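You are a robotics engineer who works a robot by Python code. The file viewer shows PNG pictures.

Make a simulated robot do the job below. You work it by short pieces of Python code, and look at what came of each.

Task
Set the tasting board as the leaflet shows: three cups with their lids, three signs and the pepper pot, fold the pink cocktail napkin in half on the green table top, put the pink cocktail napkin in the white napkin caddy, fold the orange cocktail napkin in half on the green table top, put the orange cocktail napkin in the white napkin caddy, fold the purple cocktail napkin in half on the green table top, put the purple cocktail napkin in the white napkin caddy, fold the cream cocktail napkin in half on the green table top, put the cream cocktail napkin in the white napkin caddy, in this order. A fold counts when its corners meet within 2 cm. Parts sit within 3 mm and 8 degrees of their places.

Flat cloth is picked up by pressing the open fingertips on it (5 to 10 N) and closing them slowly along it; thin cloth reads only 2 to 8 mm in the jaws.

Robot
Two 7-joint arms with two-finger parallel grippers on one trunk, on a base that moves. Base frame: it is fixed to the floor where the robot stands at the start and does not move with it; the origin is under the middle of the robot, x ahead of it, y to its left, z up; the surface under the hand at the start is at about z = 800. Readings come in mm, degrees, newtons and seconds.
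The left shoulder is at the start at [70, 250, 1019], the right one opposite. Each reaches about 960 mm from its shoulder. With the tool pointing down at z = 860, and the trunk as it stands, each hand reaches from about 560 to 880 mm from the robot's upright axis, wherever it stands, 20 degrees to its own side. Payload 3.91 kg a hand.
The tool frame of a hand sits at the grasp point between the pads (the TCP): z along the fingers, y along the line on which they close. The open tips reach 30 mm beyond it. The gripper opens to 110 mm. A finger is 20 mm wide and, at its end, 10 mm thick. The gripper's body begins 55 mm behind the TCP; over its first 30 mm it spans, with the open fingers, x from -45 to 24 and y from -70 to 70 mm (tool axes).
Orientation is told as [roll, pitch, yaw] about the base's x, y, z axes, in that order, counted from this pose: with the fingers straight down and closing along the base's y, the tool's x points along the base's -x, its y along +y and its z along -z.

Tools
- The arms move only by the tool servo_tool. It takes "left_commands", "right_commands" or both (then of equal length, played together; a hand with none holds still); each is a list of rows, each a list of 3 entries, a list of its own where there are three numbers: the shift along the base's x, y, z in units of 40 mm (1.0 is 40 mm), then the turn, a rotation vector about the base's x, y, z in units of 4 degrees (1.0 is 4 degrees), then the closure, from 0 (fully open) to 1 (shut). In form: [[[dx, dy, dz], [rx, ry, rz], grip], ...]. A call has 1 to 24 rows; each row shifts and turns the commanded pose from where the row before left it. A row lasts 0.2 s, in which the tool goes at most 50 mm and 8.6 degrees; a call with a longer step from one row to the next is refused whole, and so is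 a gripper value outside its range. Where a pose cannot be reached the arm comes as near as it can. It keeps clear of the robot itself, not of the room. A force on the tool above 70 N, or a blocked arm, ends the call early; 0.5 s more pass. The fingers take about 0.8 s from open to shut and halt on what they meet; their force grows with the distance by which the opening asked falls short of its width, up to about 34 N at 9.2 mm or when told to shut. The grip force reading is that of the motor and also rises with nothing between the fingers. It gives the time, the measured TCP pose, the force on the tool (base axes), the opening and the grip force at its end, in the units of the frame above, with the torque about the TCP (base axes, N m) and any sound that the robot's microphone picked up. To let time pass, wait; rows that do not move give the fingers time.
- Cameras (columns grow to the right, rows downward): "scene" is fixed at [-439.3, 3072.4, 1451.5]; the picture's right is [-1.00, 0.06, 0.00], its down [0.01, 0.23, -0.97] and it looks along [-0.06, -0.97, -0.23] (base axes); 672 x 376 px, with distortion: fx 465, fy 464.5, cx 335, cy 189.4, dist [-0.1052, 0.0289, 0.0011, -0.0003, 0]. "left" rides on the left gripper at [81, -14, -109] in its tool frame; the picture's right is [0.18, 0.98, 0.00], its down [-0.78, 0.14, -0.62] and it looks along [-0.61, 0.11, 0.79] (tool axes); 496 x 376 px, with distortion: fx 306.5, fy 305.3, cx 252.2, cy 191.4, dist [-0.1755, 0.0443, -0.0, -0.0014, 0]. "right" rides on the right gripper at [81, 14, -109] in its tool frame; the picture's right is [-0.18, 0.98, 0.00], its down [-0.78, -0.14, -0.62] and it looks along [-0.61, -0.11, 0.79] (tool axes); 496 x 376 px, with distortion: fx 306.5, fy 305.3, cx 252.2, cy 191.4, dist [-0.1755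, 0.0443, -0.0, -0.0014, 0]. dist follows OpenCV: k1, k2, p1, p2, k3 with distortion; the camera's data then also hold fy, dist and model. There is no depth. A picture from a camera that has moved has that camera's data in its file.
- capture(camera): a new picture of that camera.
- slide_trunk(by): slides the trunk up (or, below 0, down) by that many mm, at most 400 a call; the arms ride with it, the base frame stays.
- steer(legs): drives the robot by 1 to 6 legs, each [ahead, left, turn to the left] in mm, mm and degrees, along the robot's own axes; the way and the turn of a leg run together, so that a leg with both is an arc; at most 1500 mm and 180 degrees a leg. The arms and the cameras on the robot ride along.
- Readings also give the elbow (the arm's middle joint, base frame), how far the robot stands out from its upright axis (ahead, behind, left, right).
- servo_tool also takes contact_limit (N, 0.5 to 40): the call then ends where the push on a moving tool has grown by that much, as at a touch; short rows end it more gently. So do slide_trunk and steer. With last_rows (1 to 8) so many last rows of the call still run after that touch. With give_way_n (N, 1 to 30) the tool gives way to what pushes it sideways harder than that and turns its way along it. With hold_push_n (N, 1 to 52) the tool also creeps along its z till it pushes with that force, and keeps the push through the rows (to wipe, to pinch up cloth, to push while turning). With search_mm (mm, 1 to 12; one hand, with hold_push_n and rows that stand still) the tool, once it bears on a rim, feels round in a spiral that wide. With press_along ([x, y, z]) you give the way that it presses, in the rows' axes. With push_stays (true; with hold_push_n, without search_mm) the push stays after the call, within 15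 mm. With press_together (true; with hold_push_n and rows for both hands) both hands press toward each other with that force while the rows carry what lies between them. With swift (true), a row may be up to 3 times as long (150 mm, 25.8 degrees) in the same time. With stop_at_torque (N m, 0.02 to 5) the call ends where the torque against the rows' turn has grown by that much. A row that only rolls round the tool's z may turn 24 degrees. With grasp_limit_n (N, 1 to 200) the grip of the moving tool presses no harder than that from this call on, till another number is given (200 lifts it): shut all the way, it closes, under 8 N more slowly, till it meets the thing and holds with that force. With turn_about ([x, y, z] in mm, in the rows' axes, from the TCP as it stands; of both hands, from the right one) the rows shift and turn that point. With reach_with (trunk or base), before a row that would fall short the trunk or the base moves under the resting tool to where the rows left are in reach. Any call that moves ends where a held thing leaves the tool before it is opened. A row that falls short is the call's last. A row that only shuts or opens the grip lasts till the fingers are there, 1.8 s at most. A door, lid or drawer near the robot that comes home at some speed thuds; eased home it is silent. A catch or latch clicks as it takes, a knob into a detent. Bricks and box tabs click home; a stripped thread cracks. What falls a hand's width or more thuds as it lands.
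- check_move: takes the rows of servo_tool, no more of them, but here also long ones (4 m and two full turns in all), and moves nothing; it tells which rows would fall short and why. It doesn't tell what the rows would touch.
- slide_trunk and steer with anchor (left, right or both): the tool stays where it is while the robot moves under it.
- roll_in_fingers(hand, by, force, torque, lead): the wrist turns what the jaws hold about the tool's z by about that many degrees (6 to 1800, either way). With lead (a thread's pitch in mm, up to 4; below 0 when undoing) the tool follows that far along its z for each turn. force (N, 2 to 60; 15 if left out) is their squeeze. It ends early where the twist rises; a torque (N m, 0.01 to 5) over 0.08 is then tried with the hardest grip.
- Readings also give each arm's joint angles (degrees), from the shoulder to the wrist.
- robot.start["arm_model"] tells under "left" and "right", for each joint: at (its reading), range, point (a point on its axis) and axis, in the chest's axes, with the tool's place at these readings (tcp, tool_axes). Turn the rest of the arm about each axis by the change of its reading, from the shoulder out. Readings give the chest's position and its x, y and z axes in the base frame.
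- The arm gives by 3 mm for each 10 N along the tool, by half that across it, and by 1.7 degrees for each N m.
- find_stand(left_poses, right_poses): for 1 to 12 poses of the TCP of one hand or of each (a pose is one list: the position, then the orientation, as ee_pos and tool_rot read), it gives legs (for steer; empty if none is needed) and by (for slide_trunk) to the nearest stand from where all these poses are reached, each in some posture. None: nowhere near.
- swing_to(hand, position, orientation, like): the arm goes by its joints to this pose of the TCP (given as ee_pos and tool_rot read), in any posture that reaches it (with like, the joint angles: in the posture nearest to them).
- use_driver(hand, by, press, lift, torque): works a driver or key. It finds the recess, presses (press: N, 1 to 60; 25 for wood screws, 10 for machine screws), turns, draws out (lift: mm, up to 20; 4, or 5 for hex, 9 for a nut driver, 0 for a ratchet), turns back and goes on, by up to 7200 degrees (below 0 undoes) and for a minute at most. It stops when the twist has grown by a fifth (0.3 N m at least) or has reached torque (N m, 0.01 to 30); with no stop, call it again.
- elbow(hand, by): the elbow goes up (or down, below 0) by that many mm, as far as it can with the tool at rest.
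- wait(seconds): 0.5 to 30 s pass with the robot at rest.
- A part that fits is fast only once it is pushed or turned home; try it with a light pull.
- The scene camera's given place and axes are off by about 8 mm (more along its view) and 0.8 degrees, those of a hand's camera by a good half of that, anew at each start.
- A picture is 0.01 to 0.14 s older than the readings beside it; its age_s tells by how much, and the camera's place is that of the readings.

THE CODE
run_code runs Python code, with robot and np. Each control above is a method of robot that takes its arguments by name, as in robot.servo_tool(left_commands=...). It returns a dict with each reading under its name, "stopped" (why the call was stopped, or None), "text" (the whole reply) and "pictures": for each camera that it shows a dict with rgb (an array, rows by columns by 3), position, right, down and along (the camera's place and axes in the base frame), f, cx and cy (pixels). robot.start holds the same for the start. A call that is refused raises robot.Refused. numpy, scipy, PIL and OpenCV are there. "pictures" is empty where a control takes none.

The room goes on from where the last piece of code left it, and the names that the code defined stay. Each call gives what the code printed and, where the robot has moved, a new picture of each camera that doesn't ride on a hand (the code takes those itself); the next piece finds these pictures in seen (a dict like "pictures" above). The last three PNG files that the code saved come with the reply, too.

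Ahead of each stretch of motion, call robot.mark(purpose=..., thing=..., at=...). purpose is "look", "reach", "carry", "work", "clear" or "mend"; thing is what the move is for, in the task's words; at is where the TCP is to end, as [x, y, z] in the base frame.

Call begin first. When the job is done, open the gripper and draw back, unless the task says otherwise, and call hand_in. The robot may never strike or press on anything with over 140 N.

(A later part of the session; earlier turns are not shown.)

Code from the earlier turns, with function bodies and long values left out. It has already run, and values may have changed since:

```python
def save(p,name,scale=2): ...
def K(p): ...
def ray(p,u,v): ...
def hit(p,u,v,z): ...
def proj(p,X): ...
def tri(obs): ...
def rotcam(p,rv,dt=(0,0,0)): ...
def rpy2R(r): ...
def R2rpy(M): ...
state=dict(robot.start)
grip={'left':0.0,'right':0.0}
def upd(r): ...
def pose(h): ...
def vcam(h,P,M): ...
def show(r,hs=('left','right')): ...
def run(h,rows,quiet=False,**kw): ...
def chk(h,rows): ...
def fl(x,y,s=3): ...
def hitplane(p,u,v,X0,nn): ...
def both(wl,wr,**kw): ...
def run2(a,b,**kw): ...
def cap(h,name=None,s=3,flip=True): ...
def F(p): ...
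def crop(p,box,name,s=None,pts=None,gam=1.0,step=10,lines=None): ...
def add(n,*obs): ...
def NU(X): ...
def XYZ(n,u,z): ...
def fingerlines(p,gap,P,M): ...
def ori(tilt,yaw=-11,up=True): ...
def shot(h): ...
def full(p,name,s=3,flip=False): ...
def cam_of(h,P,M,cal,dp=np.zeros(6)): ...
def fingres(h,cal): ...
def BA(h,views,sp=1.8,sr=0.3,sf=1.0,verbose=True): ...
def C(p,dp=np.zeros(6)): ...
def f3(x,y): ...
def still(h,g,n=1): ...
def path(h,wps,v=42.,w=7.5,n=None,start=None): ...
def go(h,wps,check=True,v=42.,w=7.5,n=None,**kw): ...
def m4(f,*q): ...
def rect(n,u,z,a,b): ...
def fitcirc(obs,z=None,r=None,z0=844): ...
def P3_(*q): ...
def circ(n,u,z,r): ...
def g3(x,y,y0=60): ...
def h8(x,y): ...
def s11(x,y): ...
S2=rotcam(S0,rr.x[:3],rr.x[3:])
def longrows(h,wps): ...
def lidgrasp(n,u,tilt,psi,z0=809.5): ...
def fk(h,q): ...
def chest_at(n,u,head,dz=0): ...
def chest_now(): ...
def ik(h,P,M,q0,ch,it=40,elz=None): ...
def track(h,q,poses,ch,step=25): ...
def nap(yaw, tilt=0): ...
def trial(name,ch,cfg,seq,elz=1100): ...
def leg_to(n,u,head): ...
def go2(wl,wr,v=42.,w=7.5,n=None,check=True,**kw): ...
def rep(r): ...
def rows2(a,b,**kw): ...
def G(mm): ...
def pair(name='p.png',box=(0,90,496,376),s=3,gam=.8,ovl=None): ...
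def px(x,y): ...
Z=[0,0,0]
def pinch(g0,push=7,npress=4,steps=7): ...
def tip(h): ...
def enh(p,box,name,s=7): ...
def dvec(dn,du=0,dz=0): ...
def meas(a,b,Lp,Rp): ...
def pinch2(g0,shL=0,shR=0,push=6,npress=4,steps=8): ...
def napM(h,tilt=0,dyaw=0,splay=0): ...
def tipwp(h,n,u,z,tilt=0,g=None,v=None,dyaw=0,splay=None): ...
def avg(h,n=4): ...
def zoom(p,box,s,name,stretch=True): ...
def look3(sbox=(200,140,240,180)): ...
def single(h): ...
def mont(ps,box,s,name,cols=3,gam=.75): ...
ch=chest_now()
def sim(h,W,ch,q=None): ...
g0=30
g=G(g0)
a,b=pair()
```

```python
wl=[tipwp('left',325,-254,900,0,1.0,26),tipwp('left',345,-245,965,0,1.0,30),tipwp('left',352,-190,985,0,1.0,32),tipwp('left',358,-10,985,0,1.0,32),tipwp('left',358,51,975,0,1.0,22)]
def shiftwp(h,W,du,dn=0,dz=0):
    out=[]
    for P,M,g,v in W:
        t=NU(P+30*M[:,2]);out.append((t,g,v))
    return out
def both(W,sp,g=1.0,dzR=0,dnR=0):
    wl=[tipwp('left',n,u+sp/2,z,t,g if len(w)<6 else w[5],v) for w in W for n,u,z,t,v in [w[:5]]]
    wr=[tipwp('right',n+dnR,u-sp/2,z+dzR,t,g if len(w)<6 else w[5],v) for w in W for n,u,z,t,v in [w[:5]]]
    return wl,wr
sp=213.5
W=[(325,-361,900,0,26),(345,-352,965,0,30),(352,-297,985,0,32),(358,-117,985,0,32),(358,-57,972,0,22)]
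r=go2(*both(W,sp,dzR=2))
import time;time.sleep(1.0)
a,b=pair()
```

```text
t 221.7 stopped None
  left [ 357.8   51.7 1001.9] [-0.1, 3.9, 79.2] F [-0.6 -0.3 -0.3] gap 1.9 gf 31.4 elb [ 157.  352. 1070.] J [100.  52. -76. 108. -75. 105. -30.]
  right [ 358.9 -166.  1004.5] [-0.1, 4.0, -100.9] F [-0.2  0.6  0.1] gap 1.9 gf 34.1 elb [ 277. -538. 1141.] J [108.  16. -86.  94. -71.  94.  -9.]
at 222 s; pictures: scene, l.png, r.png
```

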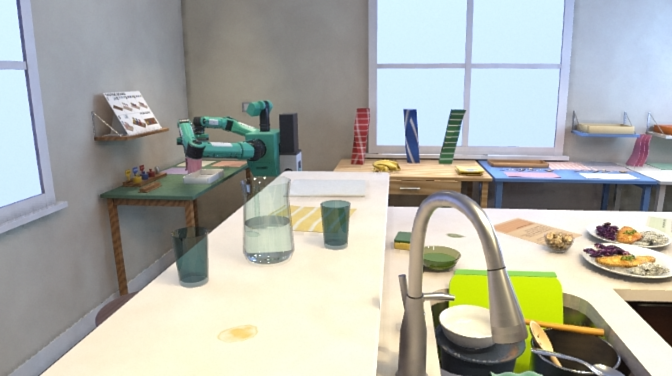

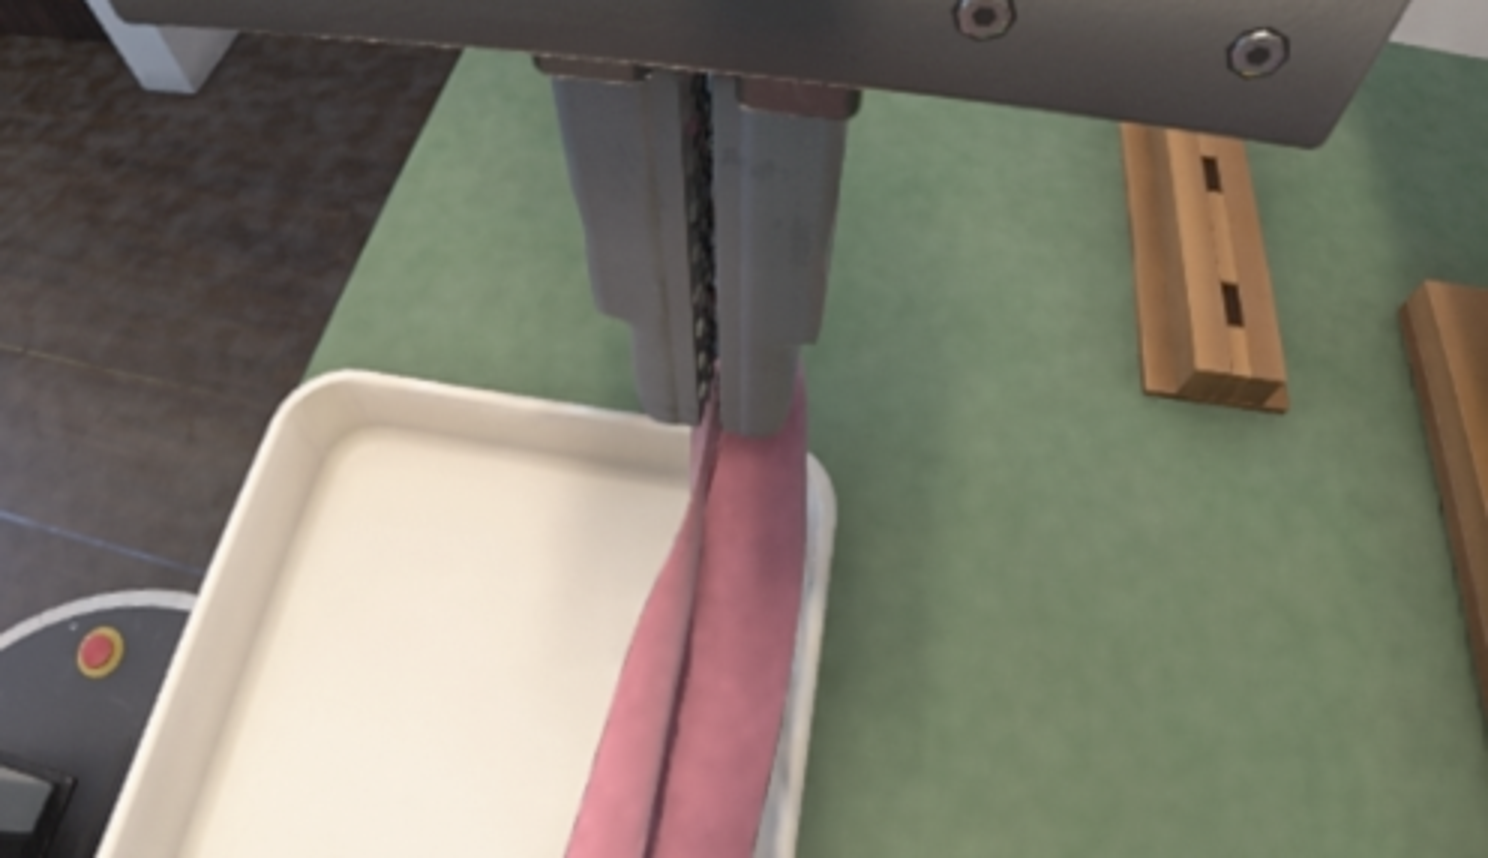

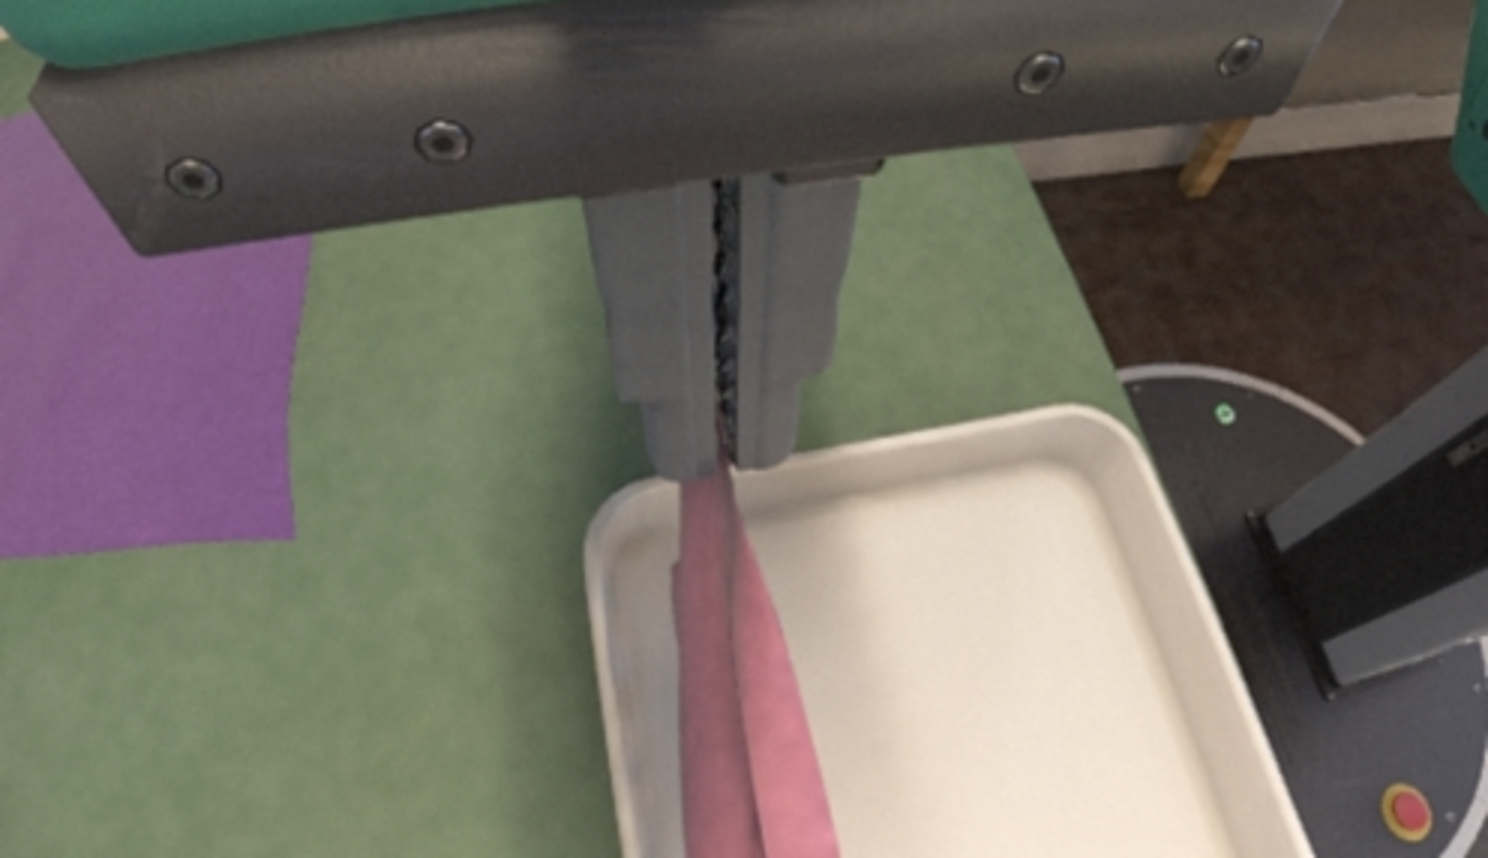

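```python
meas(a,b,[('floor left',(480,440),802),('floor left2',(680,487),802),('floor near',(310,490),802),('floor near2',(190,830),802),('rim left out',(480,387),845),('rim left in',(480,398),845),('rim near in',(222,570),845),('rim far in',(822,560),845),('rim far out',(832,560),845)],
 [('floor right',(900,492),802),('floor near',(1120,540),802),('floor near2',(1235,850),802),('rim right out',(900,436),845),('rim right in',(900,447),845),('rim far in',(602,620),845),('rim near in',(1195,580),845)])
sc=avg('scene',6);q=dict(S2);q['rgb']=sc['rgb'].round().astype(np.uint8)
pts=[XYZ(358,u,z) for u in(72,-180) for z in(972,900,875,850)]
f=crop(q,(176,148,212,182),'s.png',s=28,pts=proj(S2,np.array(pts)),gam=.8)
```

```text
L floor left [254.5  98.  802. ]
L floor left2 [331.2  93.6 802. ]
L floor near [197.1  65.9 802. ]
L floor near2 [200.9 -53.8 802. ]
L rim left out [265.2  99.5 845. ]
L rim left in [266.5  95.6 845. ]
L rim near in [203.6  22.4 845. ]
L rim far in [382.8  62.  845. ]
L rim far out [385.6  62.4 845. ]
R floor right [ 283.2 -205.3  802. ]
R floor near [ 207.2 -171.1  802. ]
R floor near2 [206.3 -61.3 802. ]
R rim right out [ 289.7 -209.6  845. ]
R rim right in [ 290.8 -205.7  845. ]
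R rim far in [ 392.8 -166.   845. ]
R rim near in [ 209.5 -142.9  845. ]
s.png origin 176 148 scale 28
at 222 s; pictures: s.png
```

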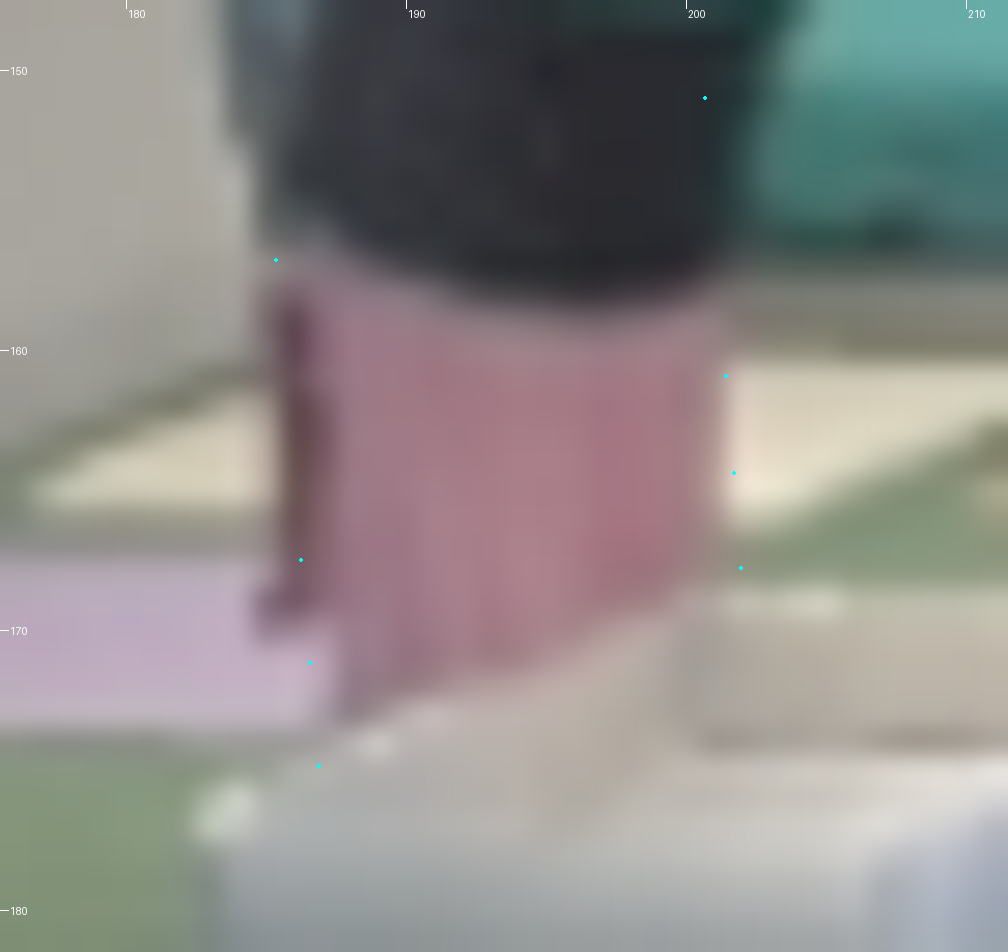

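```python
W=[(364,-57,921,0,22)]
r=go2(*both(W,sp,dzR=6,dnR=5))
W=[(334,-57,910,0,12),(301,-57,889,1,16),(268,-57,856,3,20),(243,-57,818,5,18)]
wl,wr=both(W,sp,dzR=6,dnR=5);wr[-1]=tipwp('right',248,-57-sp/2,820,5,1.0,18)
r=go2(wl,wr)
a,b=pair()
print(tip('left'),tip('right'))
```

```text
t 223.4 stopped None
  left [363.8  51.4 950.5] [-0.1, 4.0, 78.8] F [-0.  -0.4 -0.3] gap 1.9 gf 32.4 elb [ 154.  358. 1052.] J [ 96.  53. -79. 110. -79. 100. -32.]
  right [ 368.1 -165.8  956.6] [-0.1, 3.9, -100.9] F [-0.3  0.6  0.1] gap 1.9 gf 34.2 elb [ 283. -540. 1116.] J [104.  16. -88.  95. -75.  90. -10.]
t 226.4 stopped None
  left [240.7  51.7 848. ] [-4.5, 4.0, 78.5] F [-0.5 -1.1 -0.3] gap 1.9 gf 31.6 elb [  83.  406. 1013.] J [ 88.  65. -83. 137. -90.  88. -20.]
  right [ 245.9 -166.   849.9] [5.0, 4.2, -100.9] F [-0.5  1.3  0. ] gap 1.9 gf 34.4 elb [ 289. -544. 1084.] J [100.  17. -96. 120. -89.  80.  14.]
[243.   49.6 818.2] [ 248.5 -163.8  820.1]
at 226 s; pictures: scene, l.png, r.png
```

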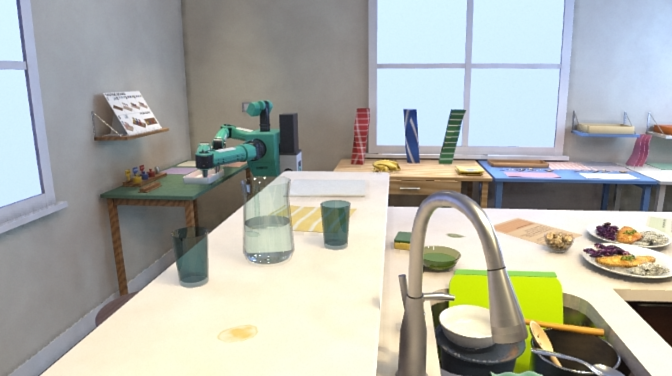

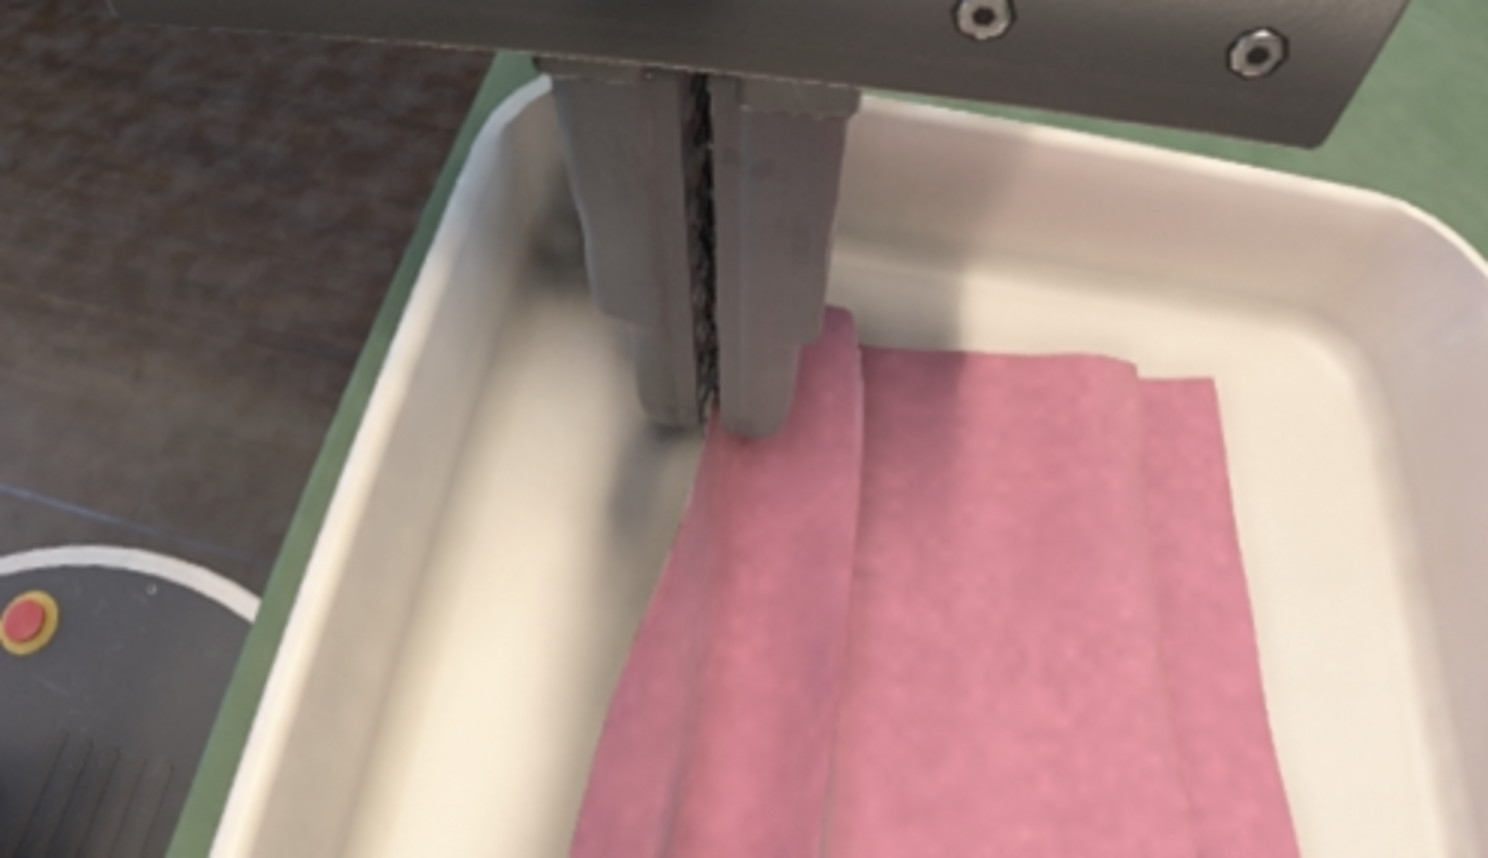

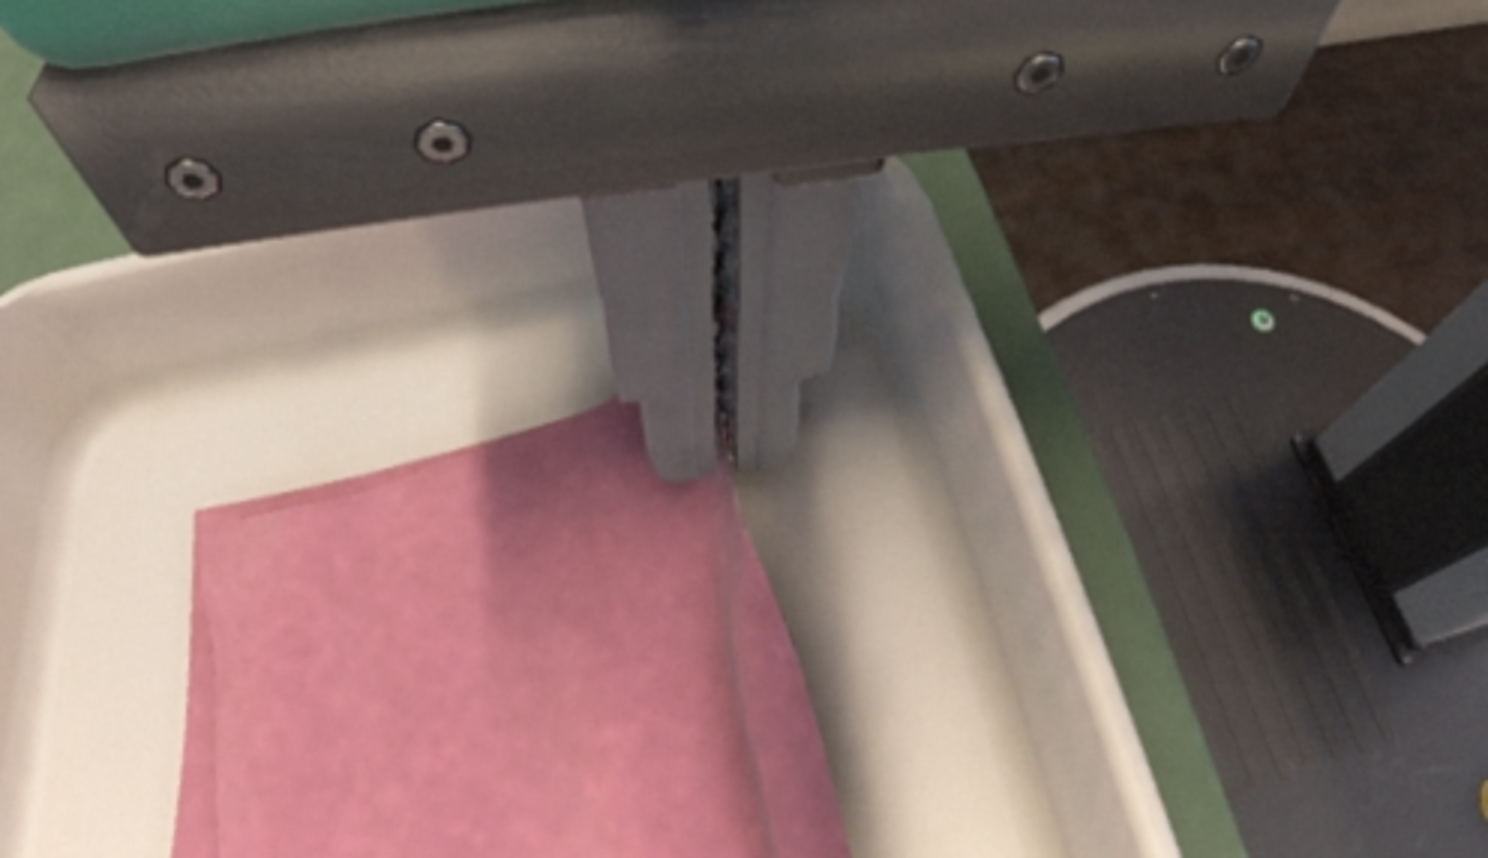

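```python
meas(a,b,[('top end',(1137,368),808),('low corner',(1214,378),802)],[('low corner',(197,511),802)])
robot.mark(purpose='clear',thing='pink cocktail napkin',at=list(map(float,tipwp('left',296,52,850,0)[0])))
W=[(245,-57,822,5,4,G(18)),(256,-57,848,3,18,G(22)),(296,-57,852,0,20,G(22))]
wl,wr=both(W,sp+2,dzR=2,dnR=5)
r=go2(wl,wr)
a,b=pair()
```

```text
L top end [321.7  73.  808. ]
L low corner [341.8  77.7 802. ]
R low corner [ 358.4 -173.6  802. ]
t 228.3 stopped None
  left [295.8  53.2 882.2] [-0.1, 3.9, 79.3] F [-0.5 -0.4 -0.1] gap 21.1 gf 0.0 elb [ 115.  387. 1022.] J [ 90.  60. -81. 124. -83.  94. -25.]
  right [ 300.5 -167.   883.9] [0.4, 3.8, -100.8] F [-0.4  0.2  0.5] gap 20.7 gf 0.1 elb [ 287. -552. 1088.] J [100.  18. -92. 110. -81.  84.   2.]
at 228 s; pictures: scene, l.png, r.png
```

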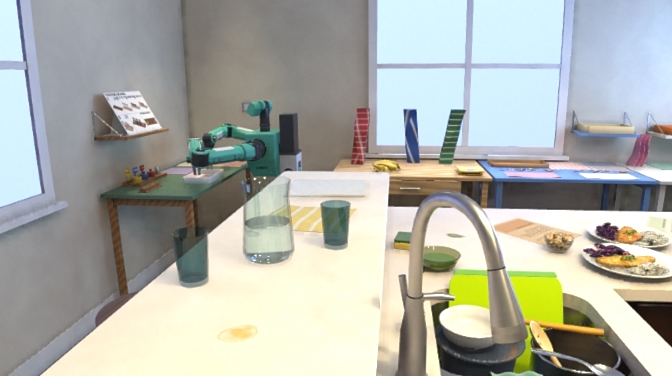

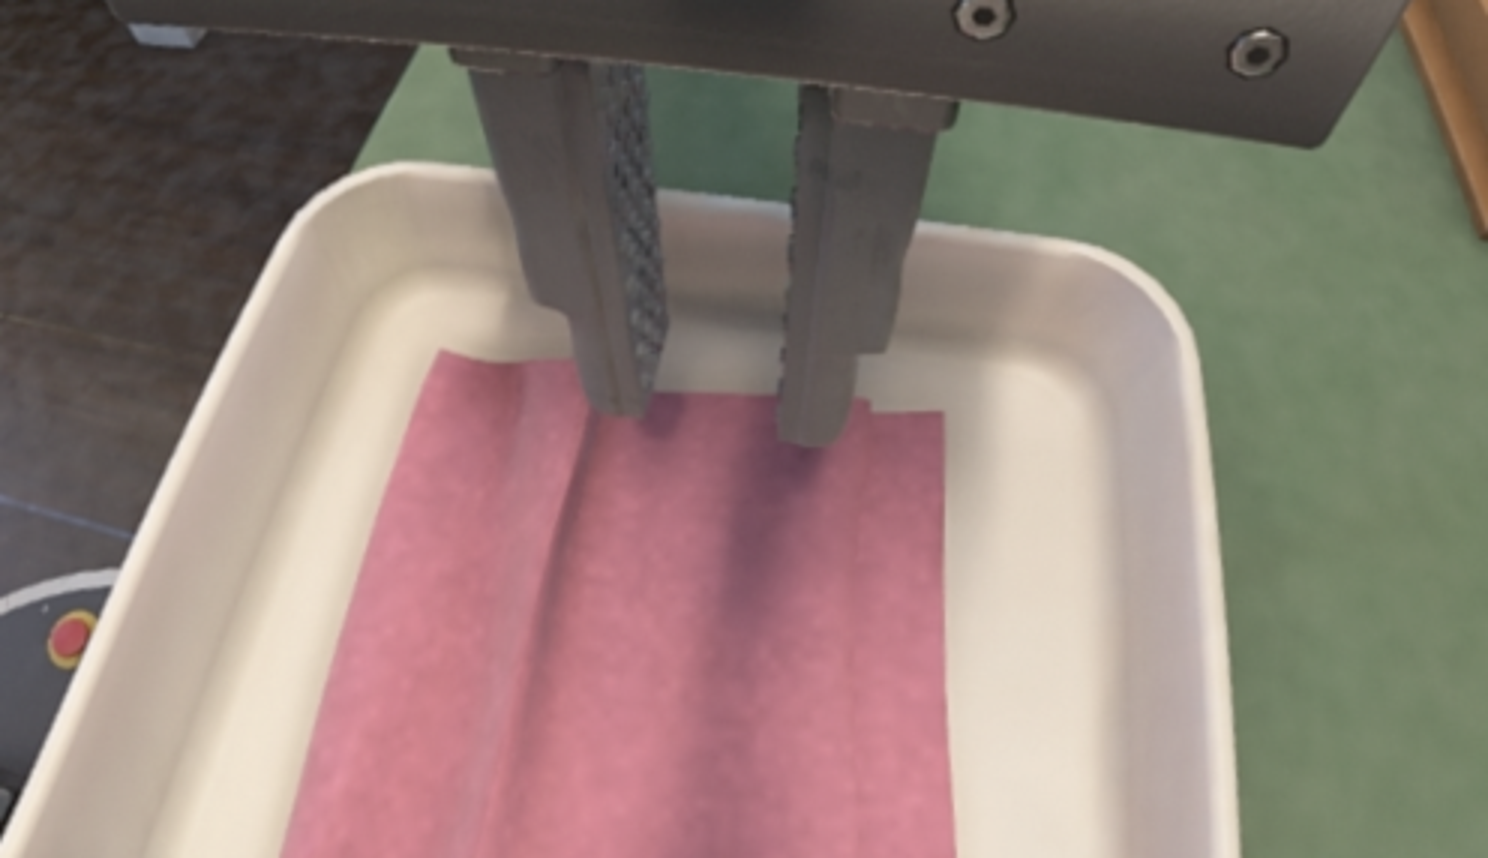

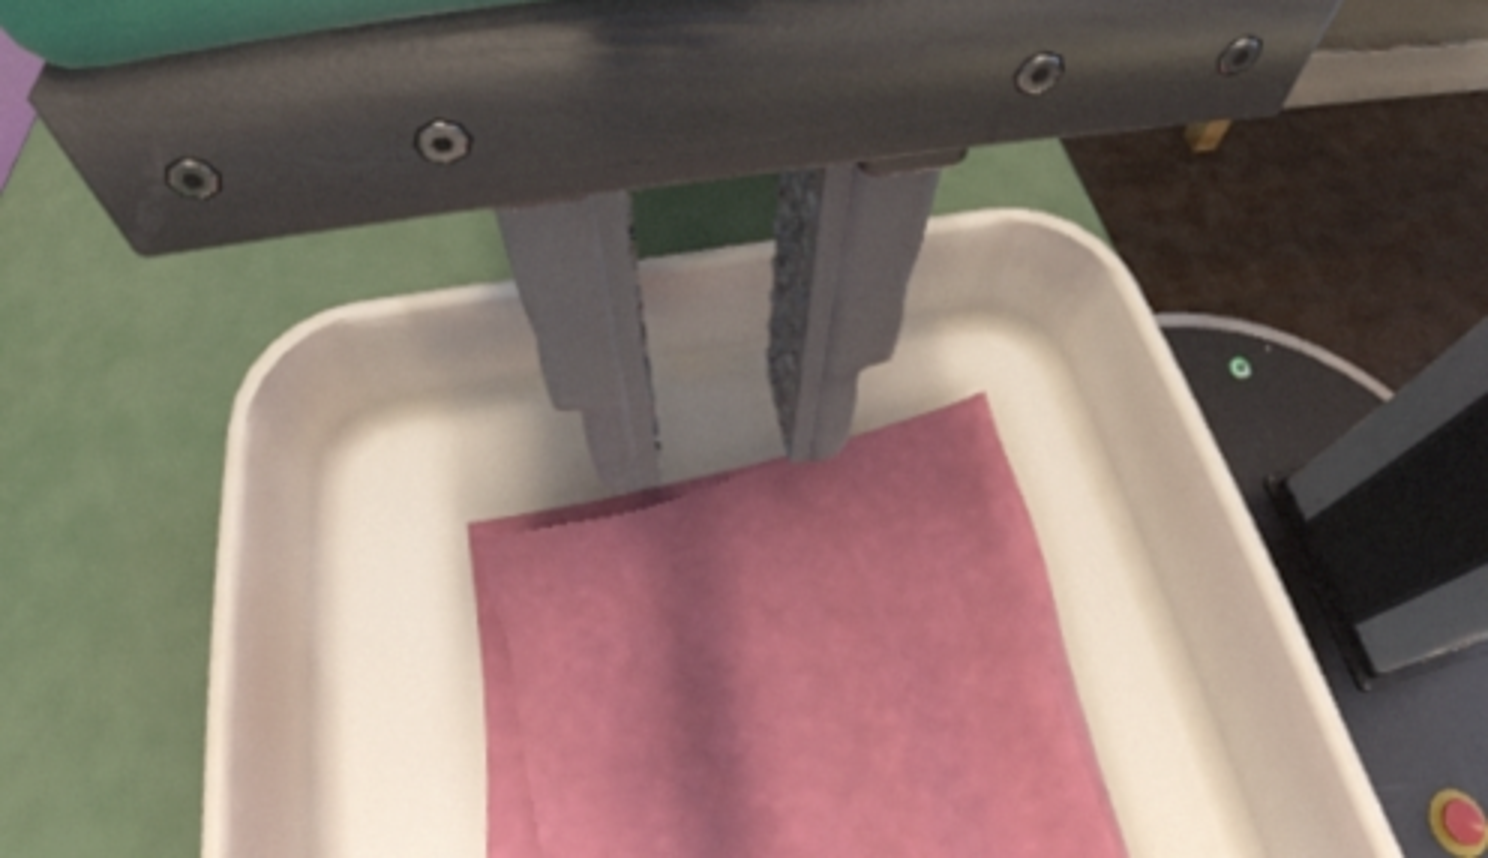

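```python
meas(a,b,[('top end',(870,403),806),('low corner',(943,413),802),('top edge2',(858,850),805),('low edge2',(956,850),802),('crease corner',(441,350),808),('crease',(375,505),806),('crease2',(285,850),806),('valley',(512,450),805),('pleat top',(580,450),812),('pleat top2',(490,830),808)],
 [('low corner',(470,523),802),('top edge2',(538,850),805),('low edge2',(490,850),802),('crease corner',(985,393),806),('crease2',(1125,850),806)])
enh(a,(120,195,330,376),'l.png',s=6)
```

```text
L top end [324.   75.2 806. ]
L low corner [341.   77.4 802. ]
L top edge2 [332.  -15.3 805. ]
L low edge2 [350.2 -12.7 802. ]
L crease corner [224.8  70.4 808. ]
L crease [222.5  31.7 806. ]
L crease2 [228.8 -37.9 806. ]
L valley [248.1  50.4 805. ]
L pleat top [264.9  50.5 812. ]
L pleat top2 [266.4 -24.7 808. ]
R low corner [ 356.3 -173.8  802. ]
R top edge2 [ 346.2 -103.5  805. ]
R low edge2 [ 356.1 -104.8  802. ]
R crease corner [ 232.7 -184.2  806. ]
R crease2 [235.2 -81.9 806. ]
l.png origin 120 195 scale 6
at 228 s; pictures: l.png
```

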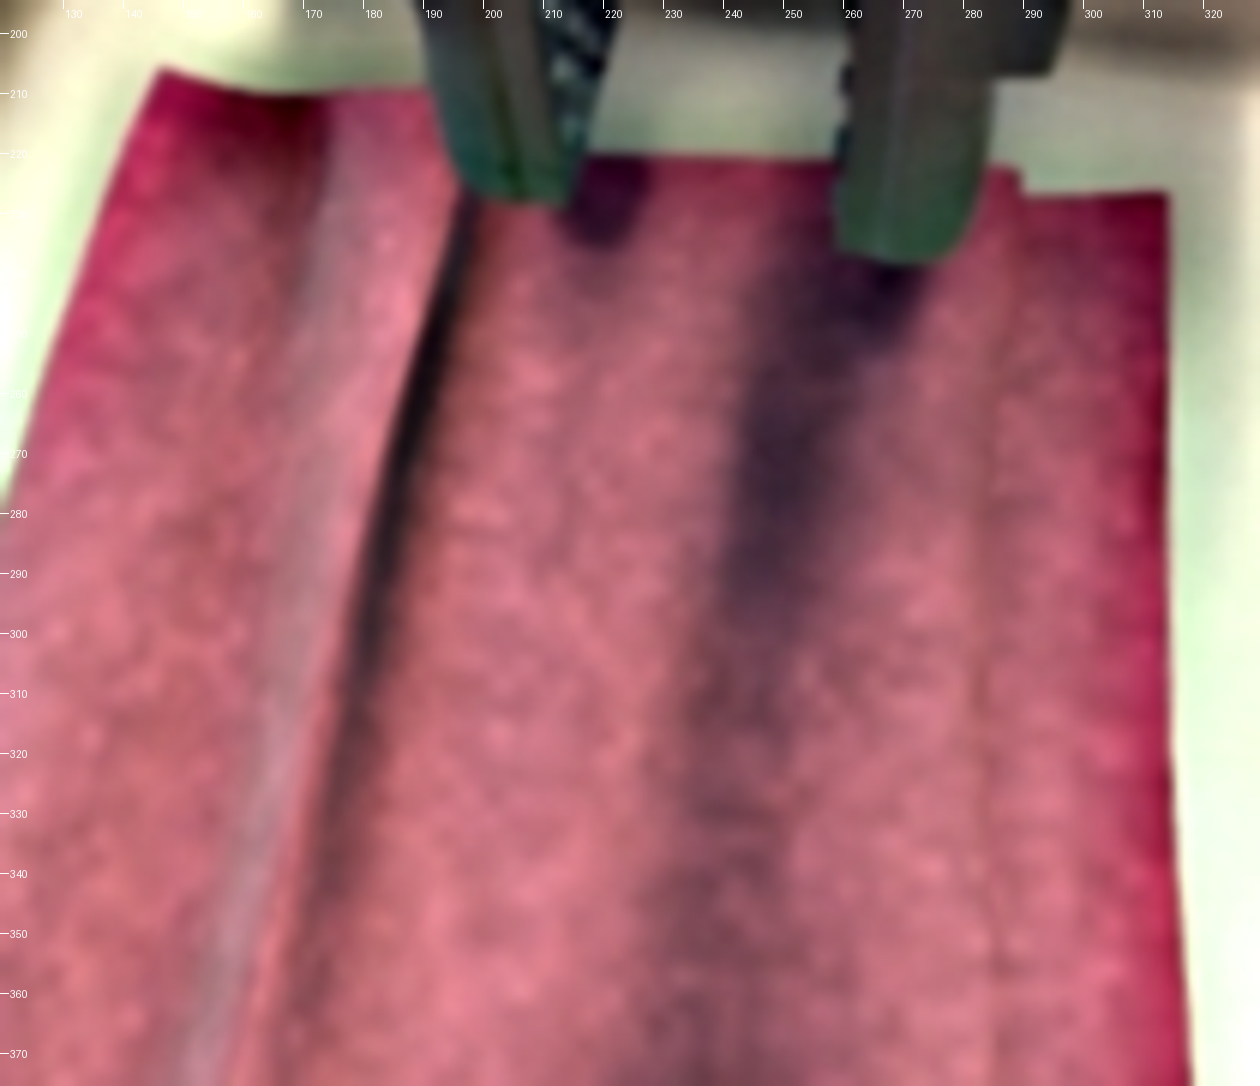

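```python
robot.mark(purpose='mend',thing='pink cocktail napkin',at=list(map(float,tipwp('left',274,52,805,0)[0])))
g=G(36)
r=go('left',[tipwp('left',266,52,828,0,g,20),tipwp('left',264,52,808,0,g,10)])
rows=[[Z,Z,g]]*5+[[dvec(2.5),Z,G(36+5*(k+1))] for k in range(4)]+[[Z,Z,G(56)]]
r=upd(robot.servo_tool(left_commands=rows,hold_push_n=6));grip['left']=G(56);rep(r)
a,b=pair()
print(tip('left'))
```

```text
t 229.8 stopped None
  left [269.9, 3.3, 837.4] [0.0, 4.1, 78.8] F [-0.3, -0.1, -0.2] T [0.0, -0.05, 0.01] gap 36.3 gf 0.1
  NU [264.3  54.7 837.4] elbow [  96.8  398.8 1008.1] J [86.8, 63.1, -84.2, 130.4, -87.8, 89.4, -23.4] rows 6
t 232.1 stopped None
  left [273.5  53.  836. ] [0.0, 4.1, 78.7] F [-1.7 -0.1  6.8] gap 56.2 gf 0.5 elb [ 103.  395. 1007.] J [ 86.  62. -84. 129. -88.  89. -24.]
  right [ 300.3 -167.5  884.2] [0.5, 3.8, -100.8] F [-0.3  0.1  0.2] gap 20.7 gf 0.0 elb [ 286. -551. 1087.] J [100.  18. -92. 110. -81.  84.   2.]
[273.5  50.8 806.1]
at 232 s; pictures: scene, l.png, r.png
```

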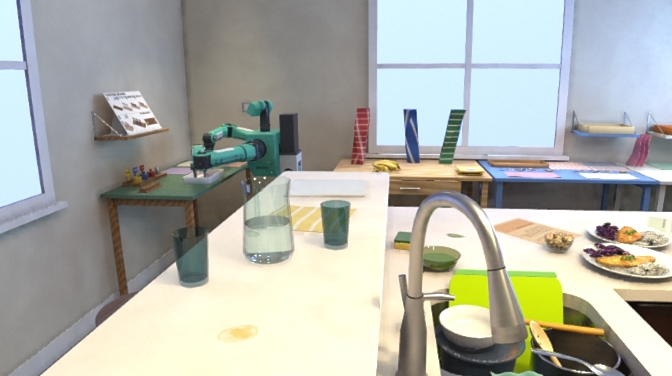

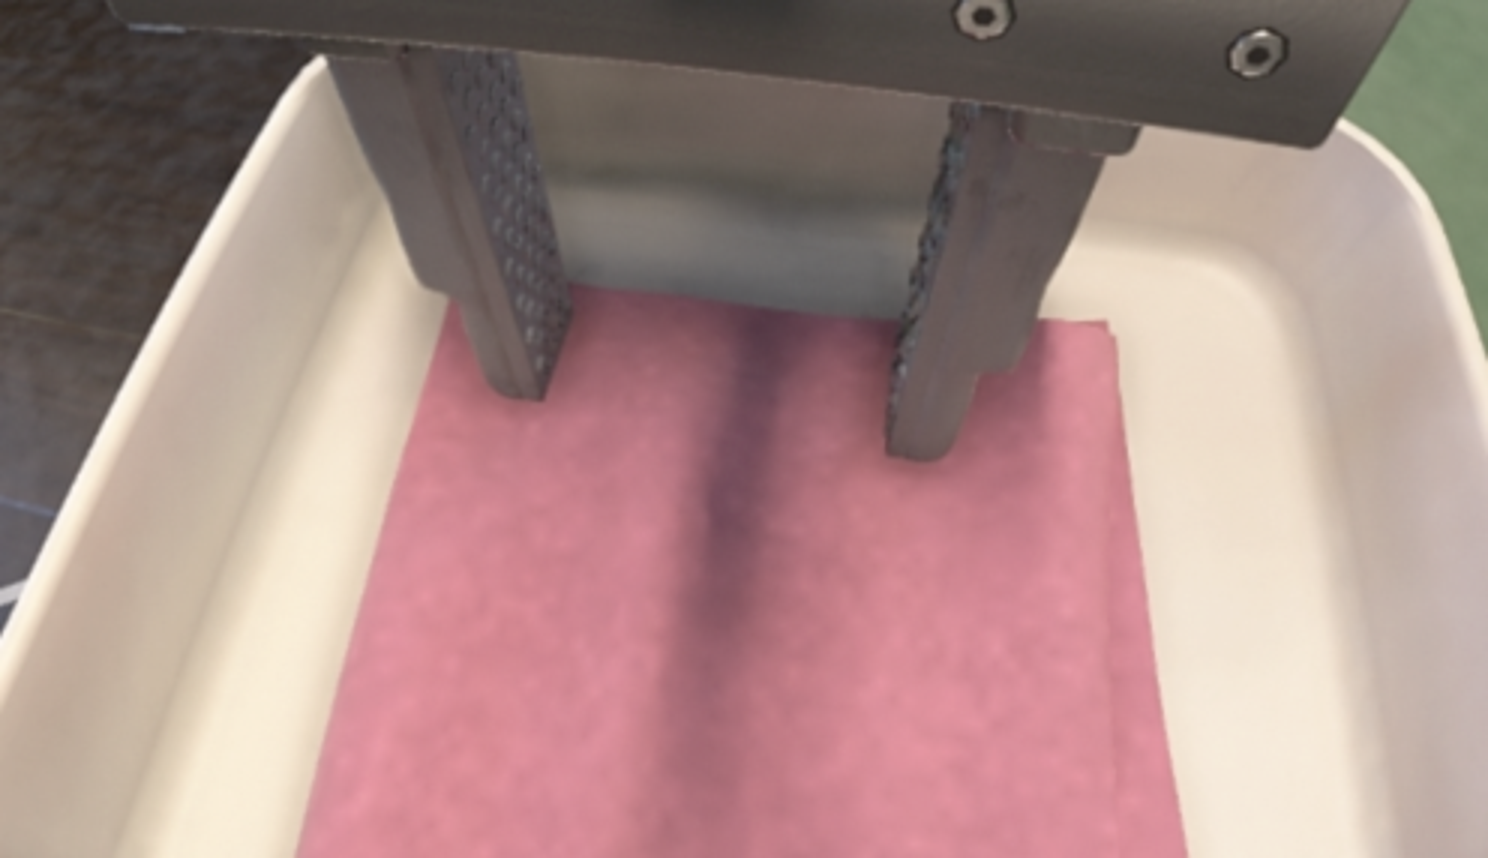

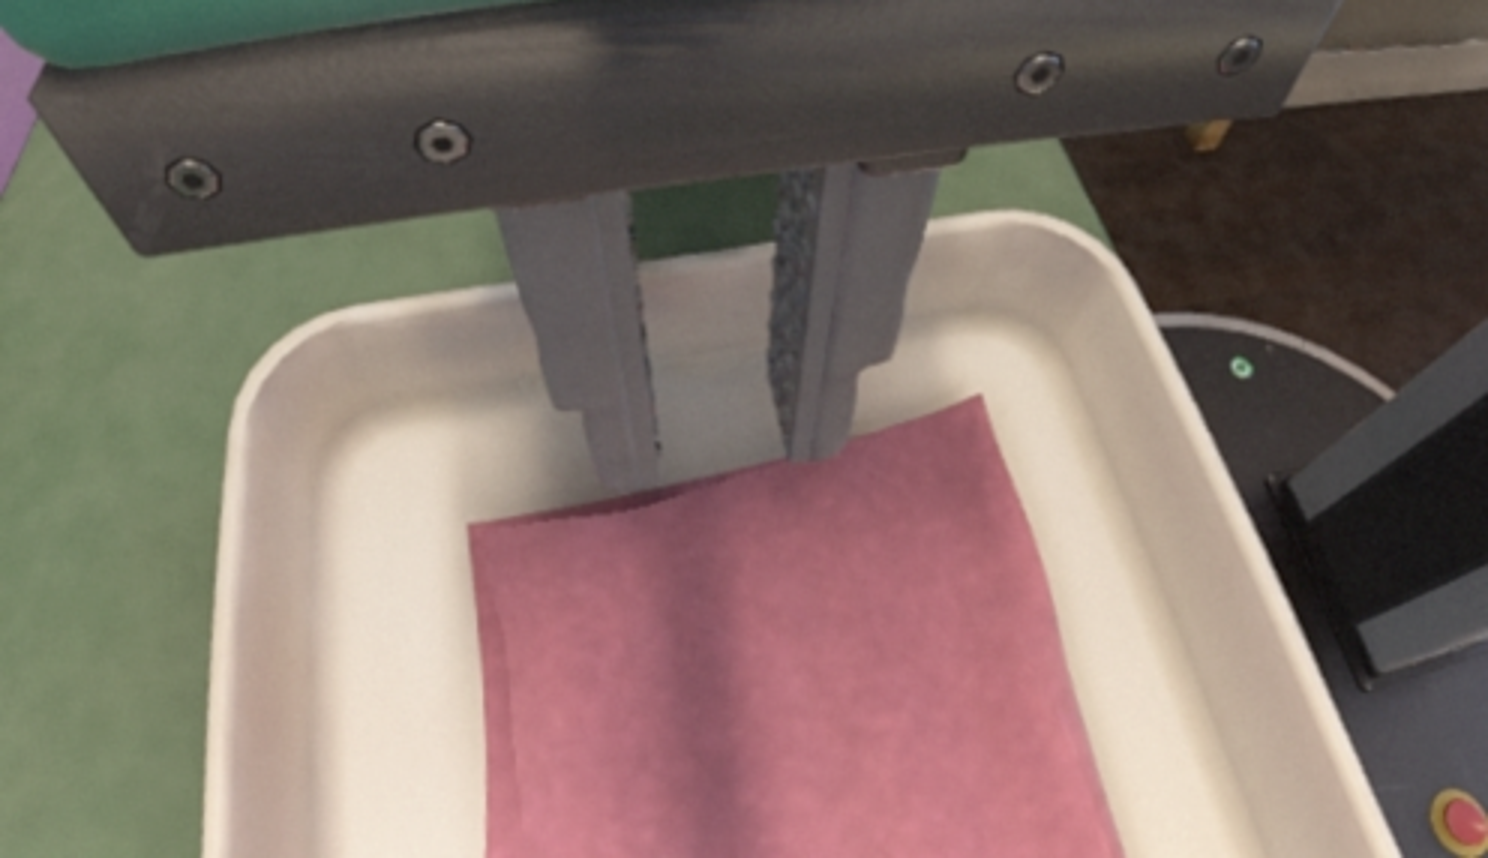

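```python
ch=chest_now()
sim('right',[tipwp('right',305,-200,880,0),tipwp('right',331,-570,850,0),tipwp('right',331,-570,802,0),tipwp('right',331,-380,802,0),tipwp('right',331,-595,840,0),tipwp('right',450,-595,930,0),tipwp('right',300,-595,815,5)],ch)
sim('left',[tipwp('left',280,50,880,0),tipwp('left',331,-130,885,0),tipwp('left',331,-380,802,0),tipwp('left',450,-380,930,0),tipwp('left',300,-380,815,5)],ch)
robot.mark(purpose='reach',thing='orange cocktail napkin',at=list(map(float,tipwp('right',331,-570,802,0)[0])))
wl=[tipwp('left',273.5,51,850,0,G(56),25),tipwp('left',285,30,885,0,G(56)),tipwp('left',320,-120,890,0,G(40))]
wr=[tipwp('right',303,-175,880,0,G(30),25),tipwp('right',325,-470,885,0,G(90)),tipwp('right',331,-570,870,0,G(100))]
r=go2(wl,wr)
a,b=pair(box=(0,0,496,376))
```

```text
right [ 305. -202.  910.] J [102.  23. -91. 111. -78.  86.  -2.] err 0.0 elb [ 274. -584. 1096.] margin 29 umin -584
right [ 331. -572.  880.] J [ 99.  72. -93. 115. -82.  91. -47.] err 0.0 elb [  47. -822. 1041.] margin 24 umin -822
right [ 331. -572.  832.] J [ 95.  73. -96. 115. -86.  86. -47.] err 0.0 elb [  47. -823. 1030.] margin 26 umin -823
right [ 331. -382.  832.] J [ 95.  49. -95. 118. -87.  83. -20.] err 0.0 elb [ 184. -735. 1040.] margin 25 umin -816
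right [ 331. -597.  870.] J [ 99.  75. -94. 113. -83.  91. -51.] err 0.0 elb [  32. -828. 1037.] margin 24 umin -828
right [ 450. -597.  960.] J [104.  58. -91.  88. -79.  99. -59.] err 0.0 elb [ 128. -776. 1074.] margin 16 umin -821
right [ 297. -597.  845.] J [ 97.  81. -95. 122. -88.  85. -49.] err 0.0 elb [ -10. -839. 1027.] margin 17 umin -839
left [280.  52. 910.] J [ 93.  60. -80. 126. -79.  96. -24.] err 0.0 elb [ 115.  390. 1033.] margin 16 umin 390
left [ 331. -128.  915.] J [ 95.  31. -82. 111. -82.  94.  -9.] err 0.0 elb [ 252.  243. 1049.] margin 19 umin 243
left [ 331. -378.  832.] J [ 90.  -4. -89.  84. -90.  87.  -2.] err 0.0 elb [ 299.    4. 1015.] margin 19 umin 4
left [ 450. -378.  960.] J [ 99. -11. -82.  55. -84.  96. -23.] err 0.0 elb [ 285.  -39. 1083.] margin 12 umin -39
left [ 297. -378.  845.] J [ 92.  -4. -90.  92. -93.  87.   6.] err 0.0 elb [ 299.    5. 1032.] margin 14 umin -27
t 235.6 stopped None
  left [ 320.5 -117.9  916.6] [-0.1, 4.2, 79.2] F [-0.8 -0.1 -0.4] gap 40.0 gf 0.0 elb [ 243.  256. 1052.] J [ 96.  33. -82. 114. -81.  94.  -8.]
  right [ 332.3 -572.1  898.9] [-0.2, 4.4, -101.0] F [-0.4  0.2  0.2] gap 98.8 gf 0.1 elb [  49. -824. 1044.] J [101.  72. -91. 114. -80.  94. -46.]
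at 236 s; pictures: scene, l.png, r.png
```

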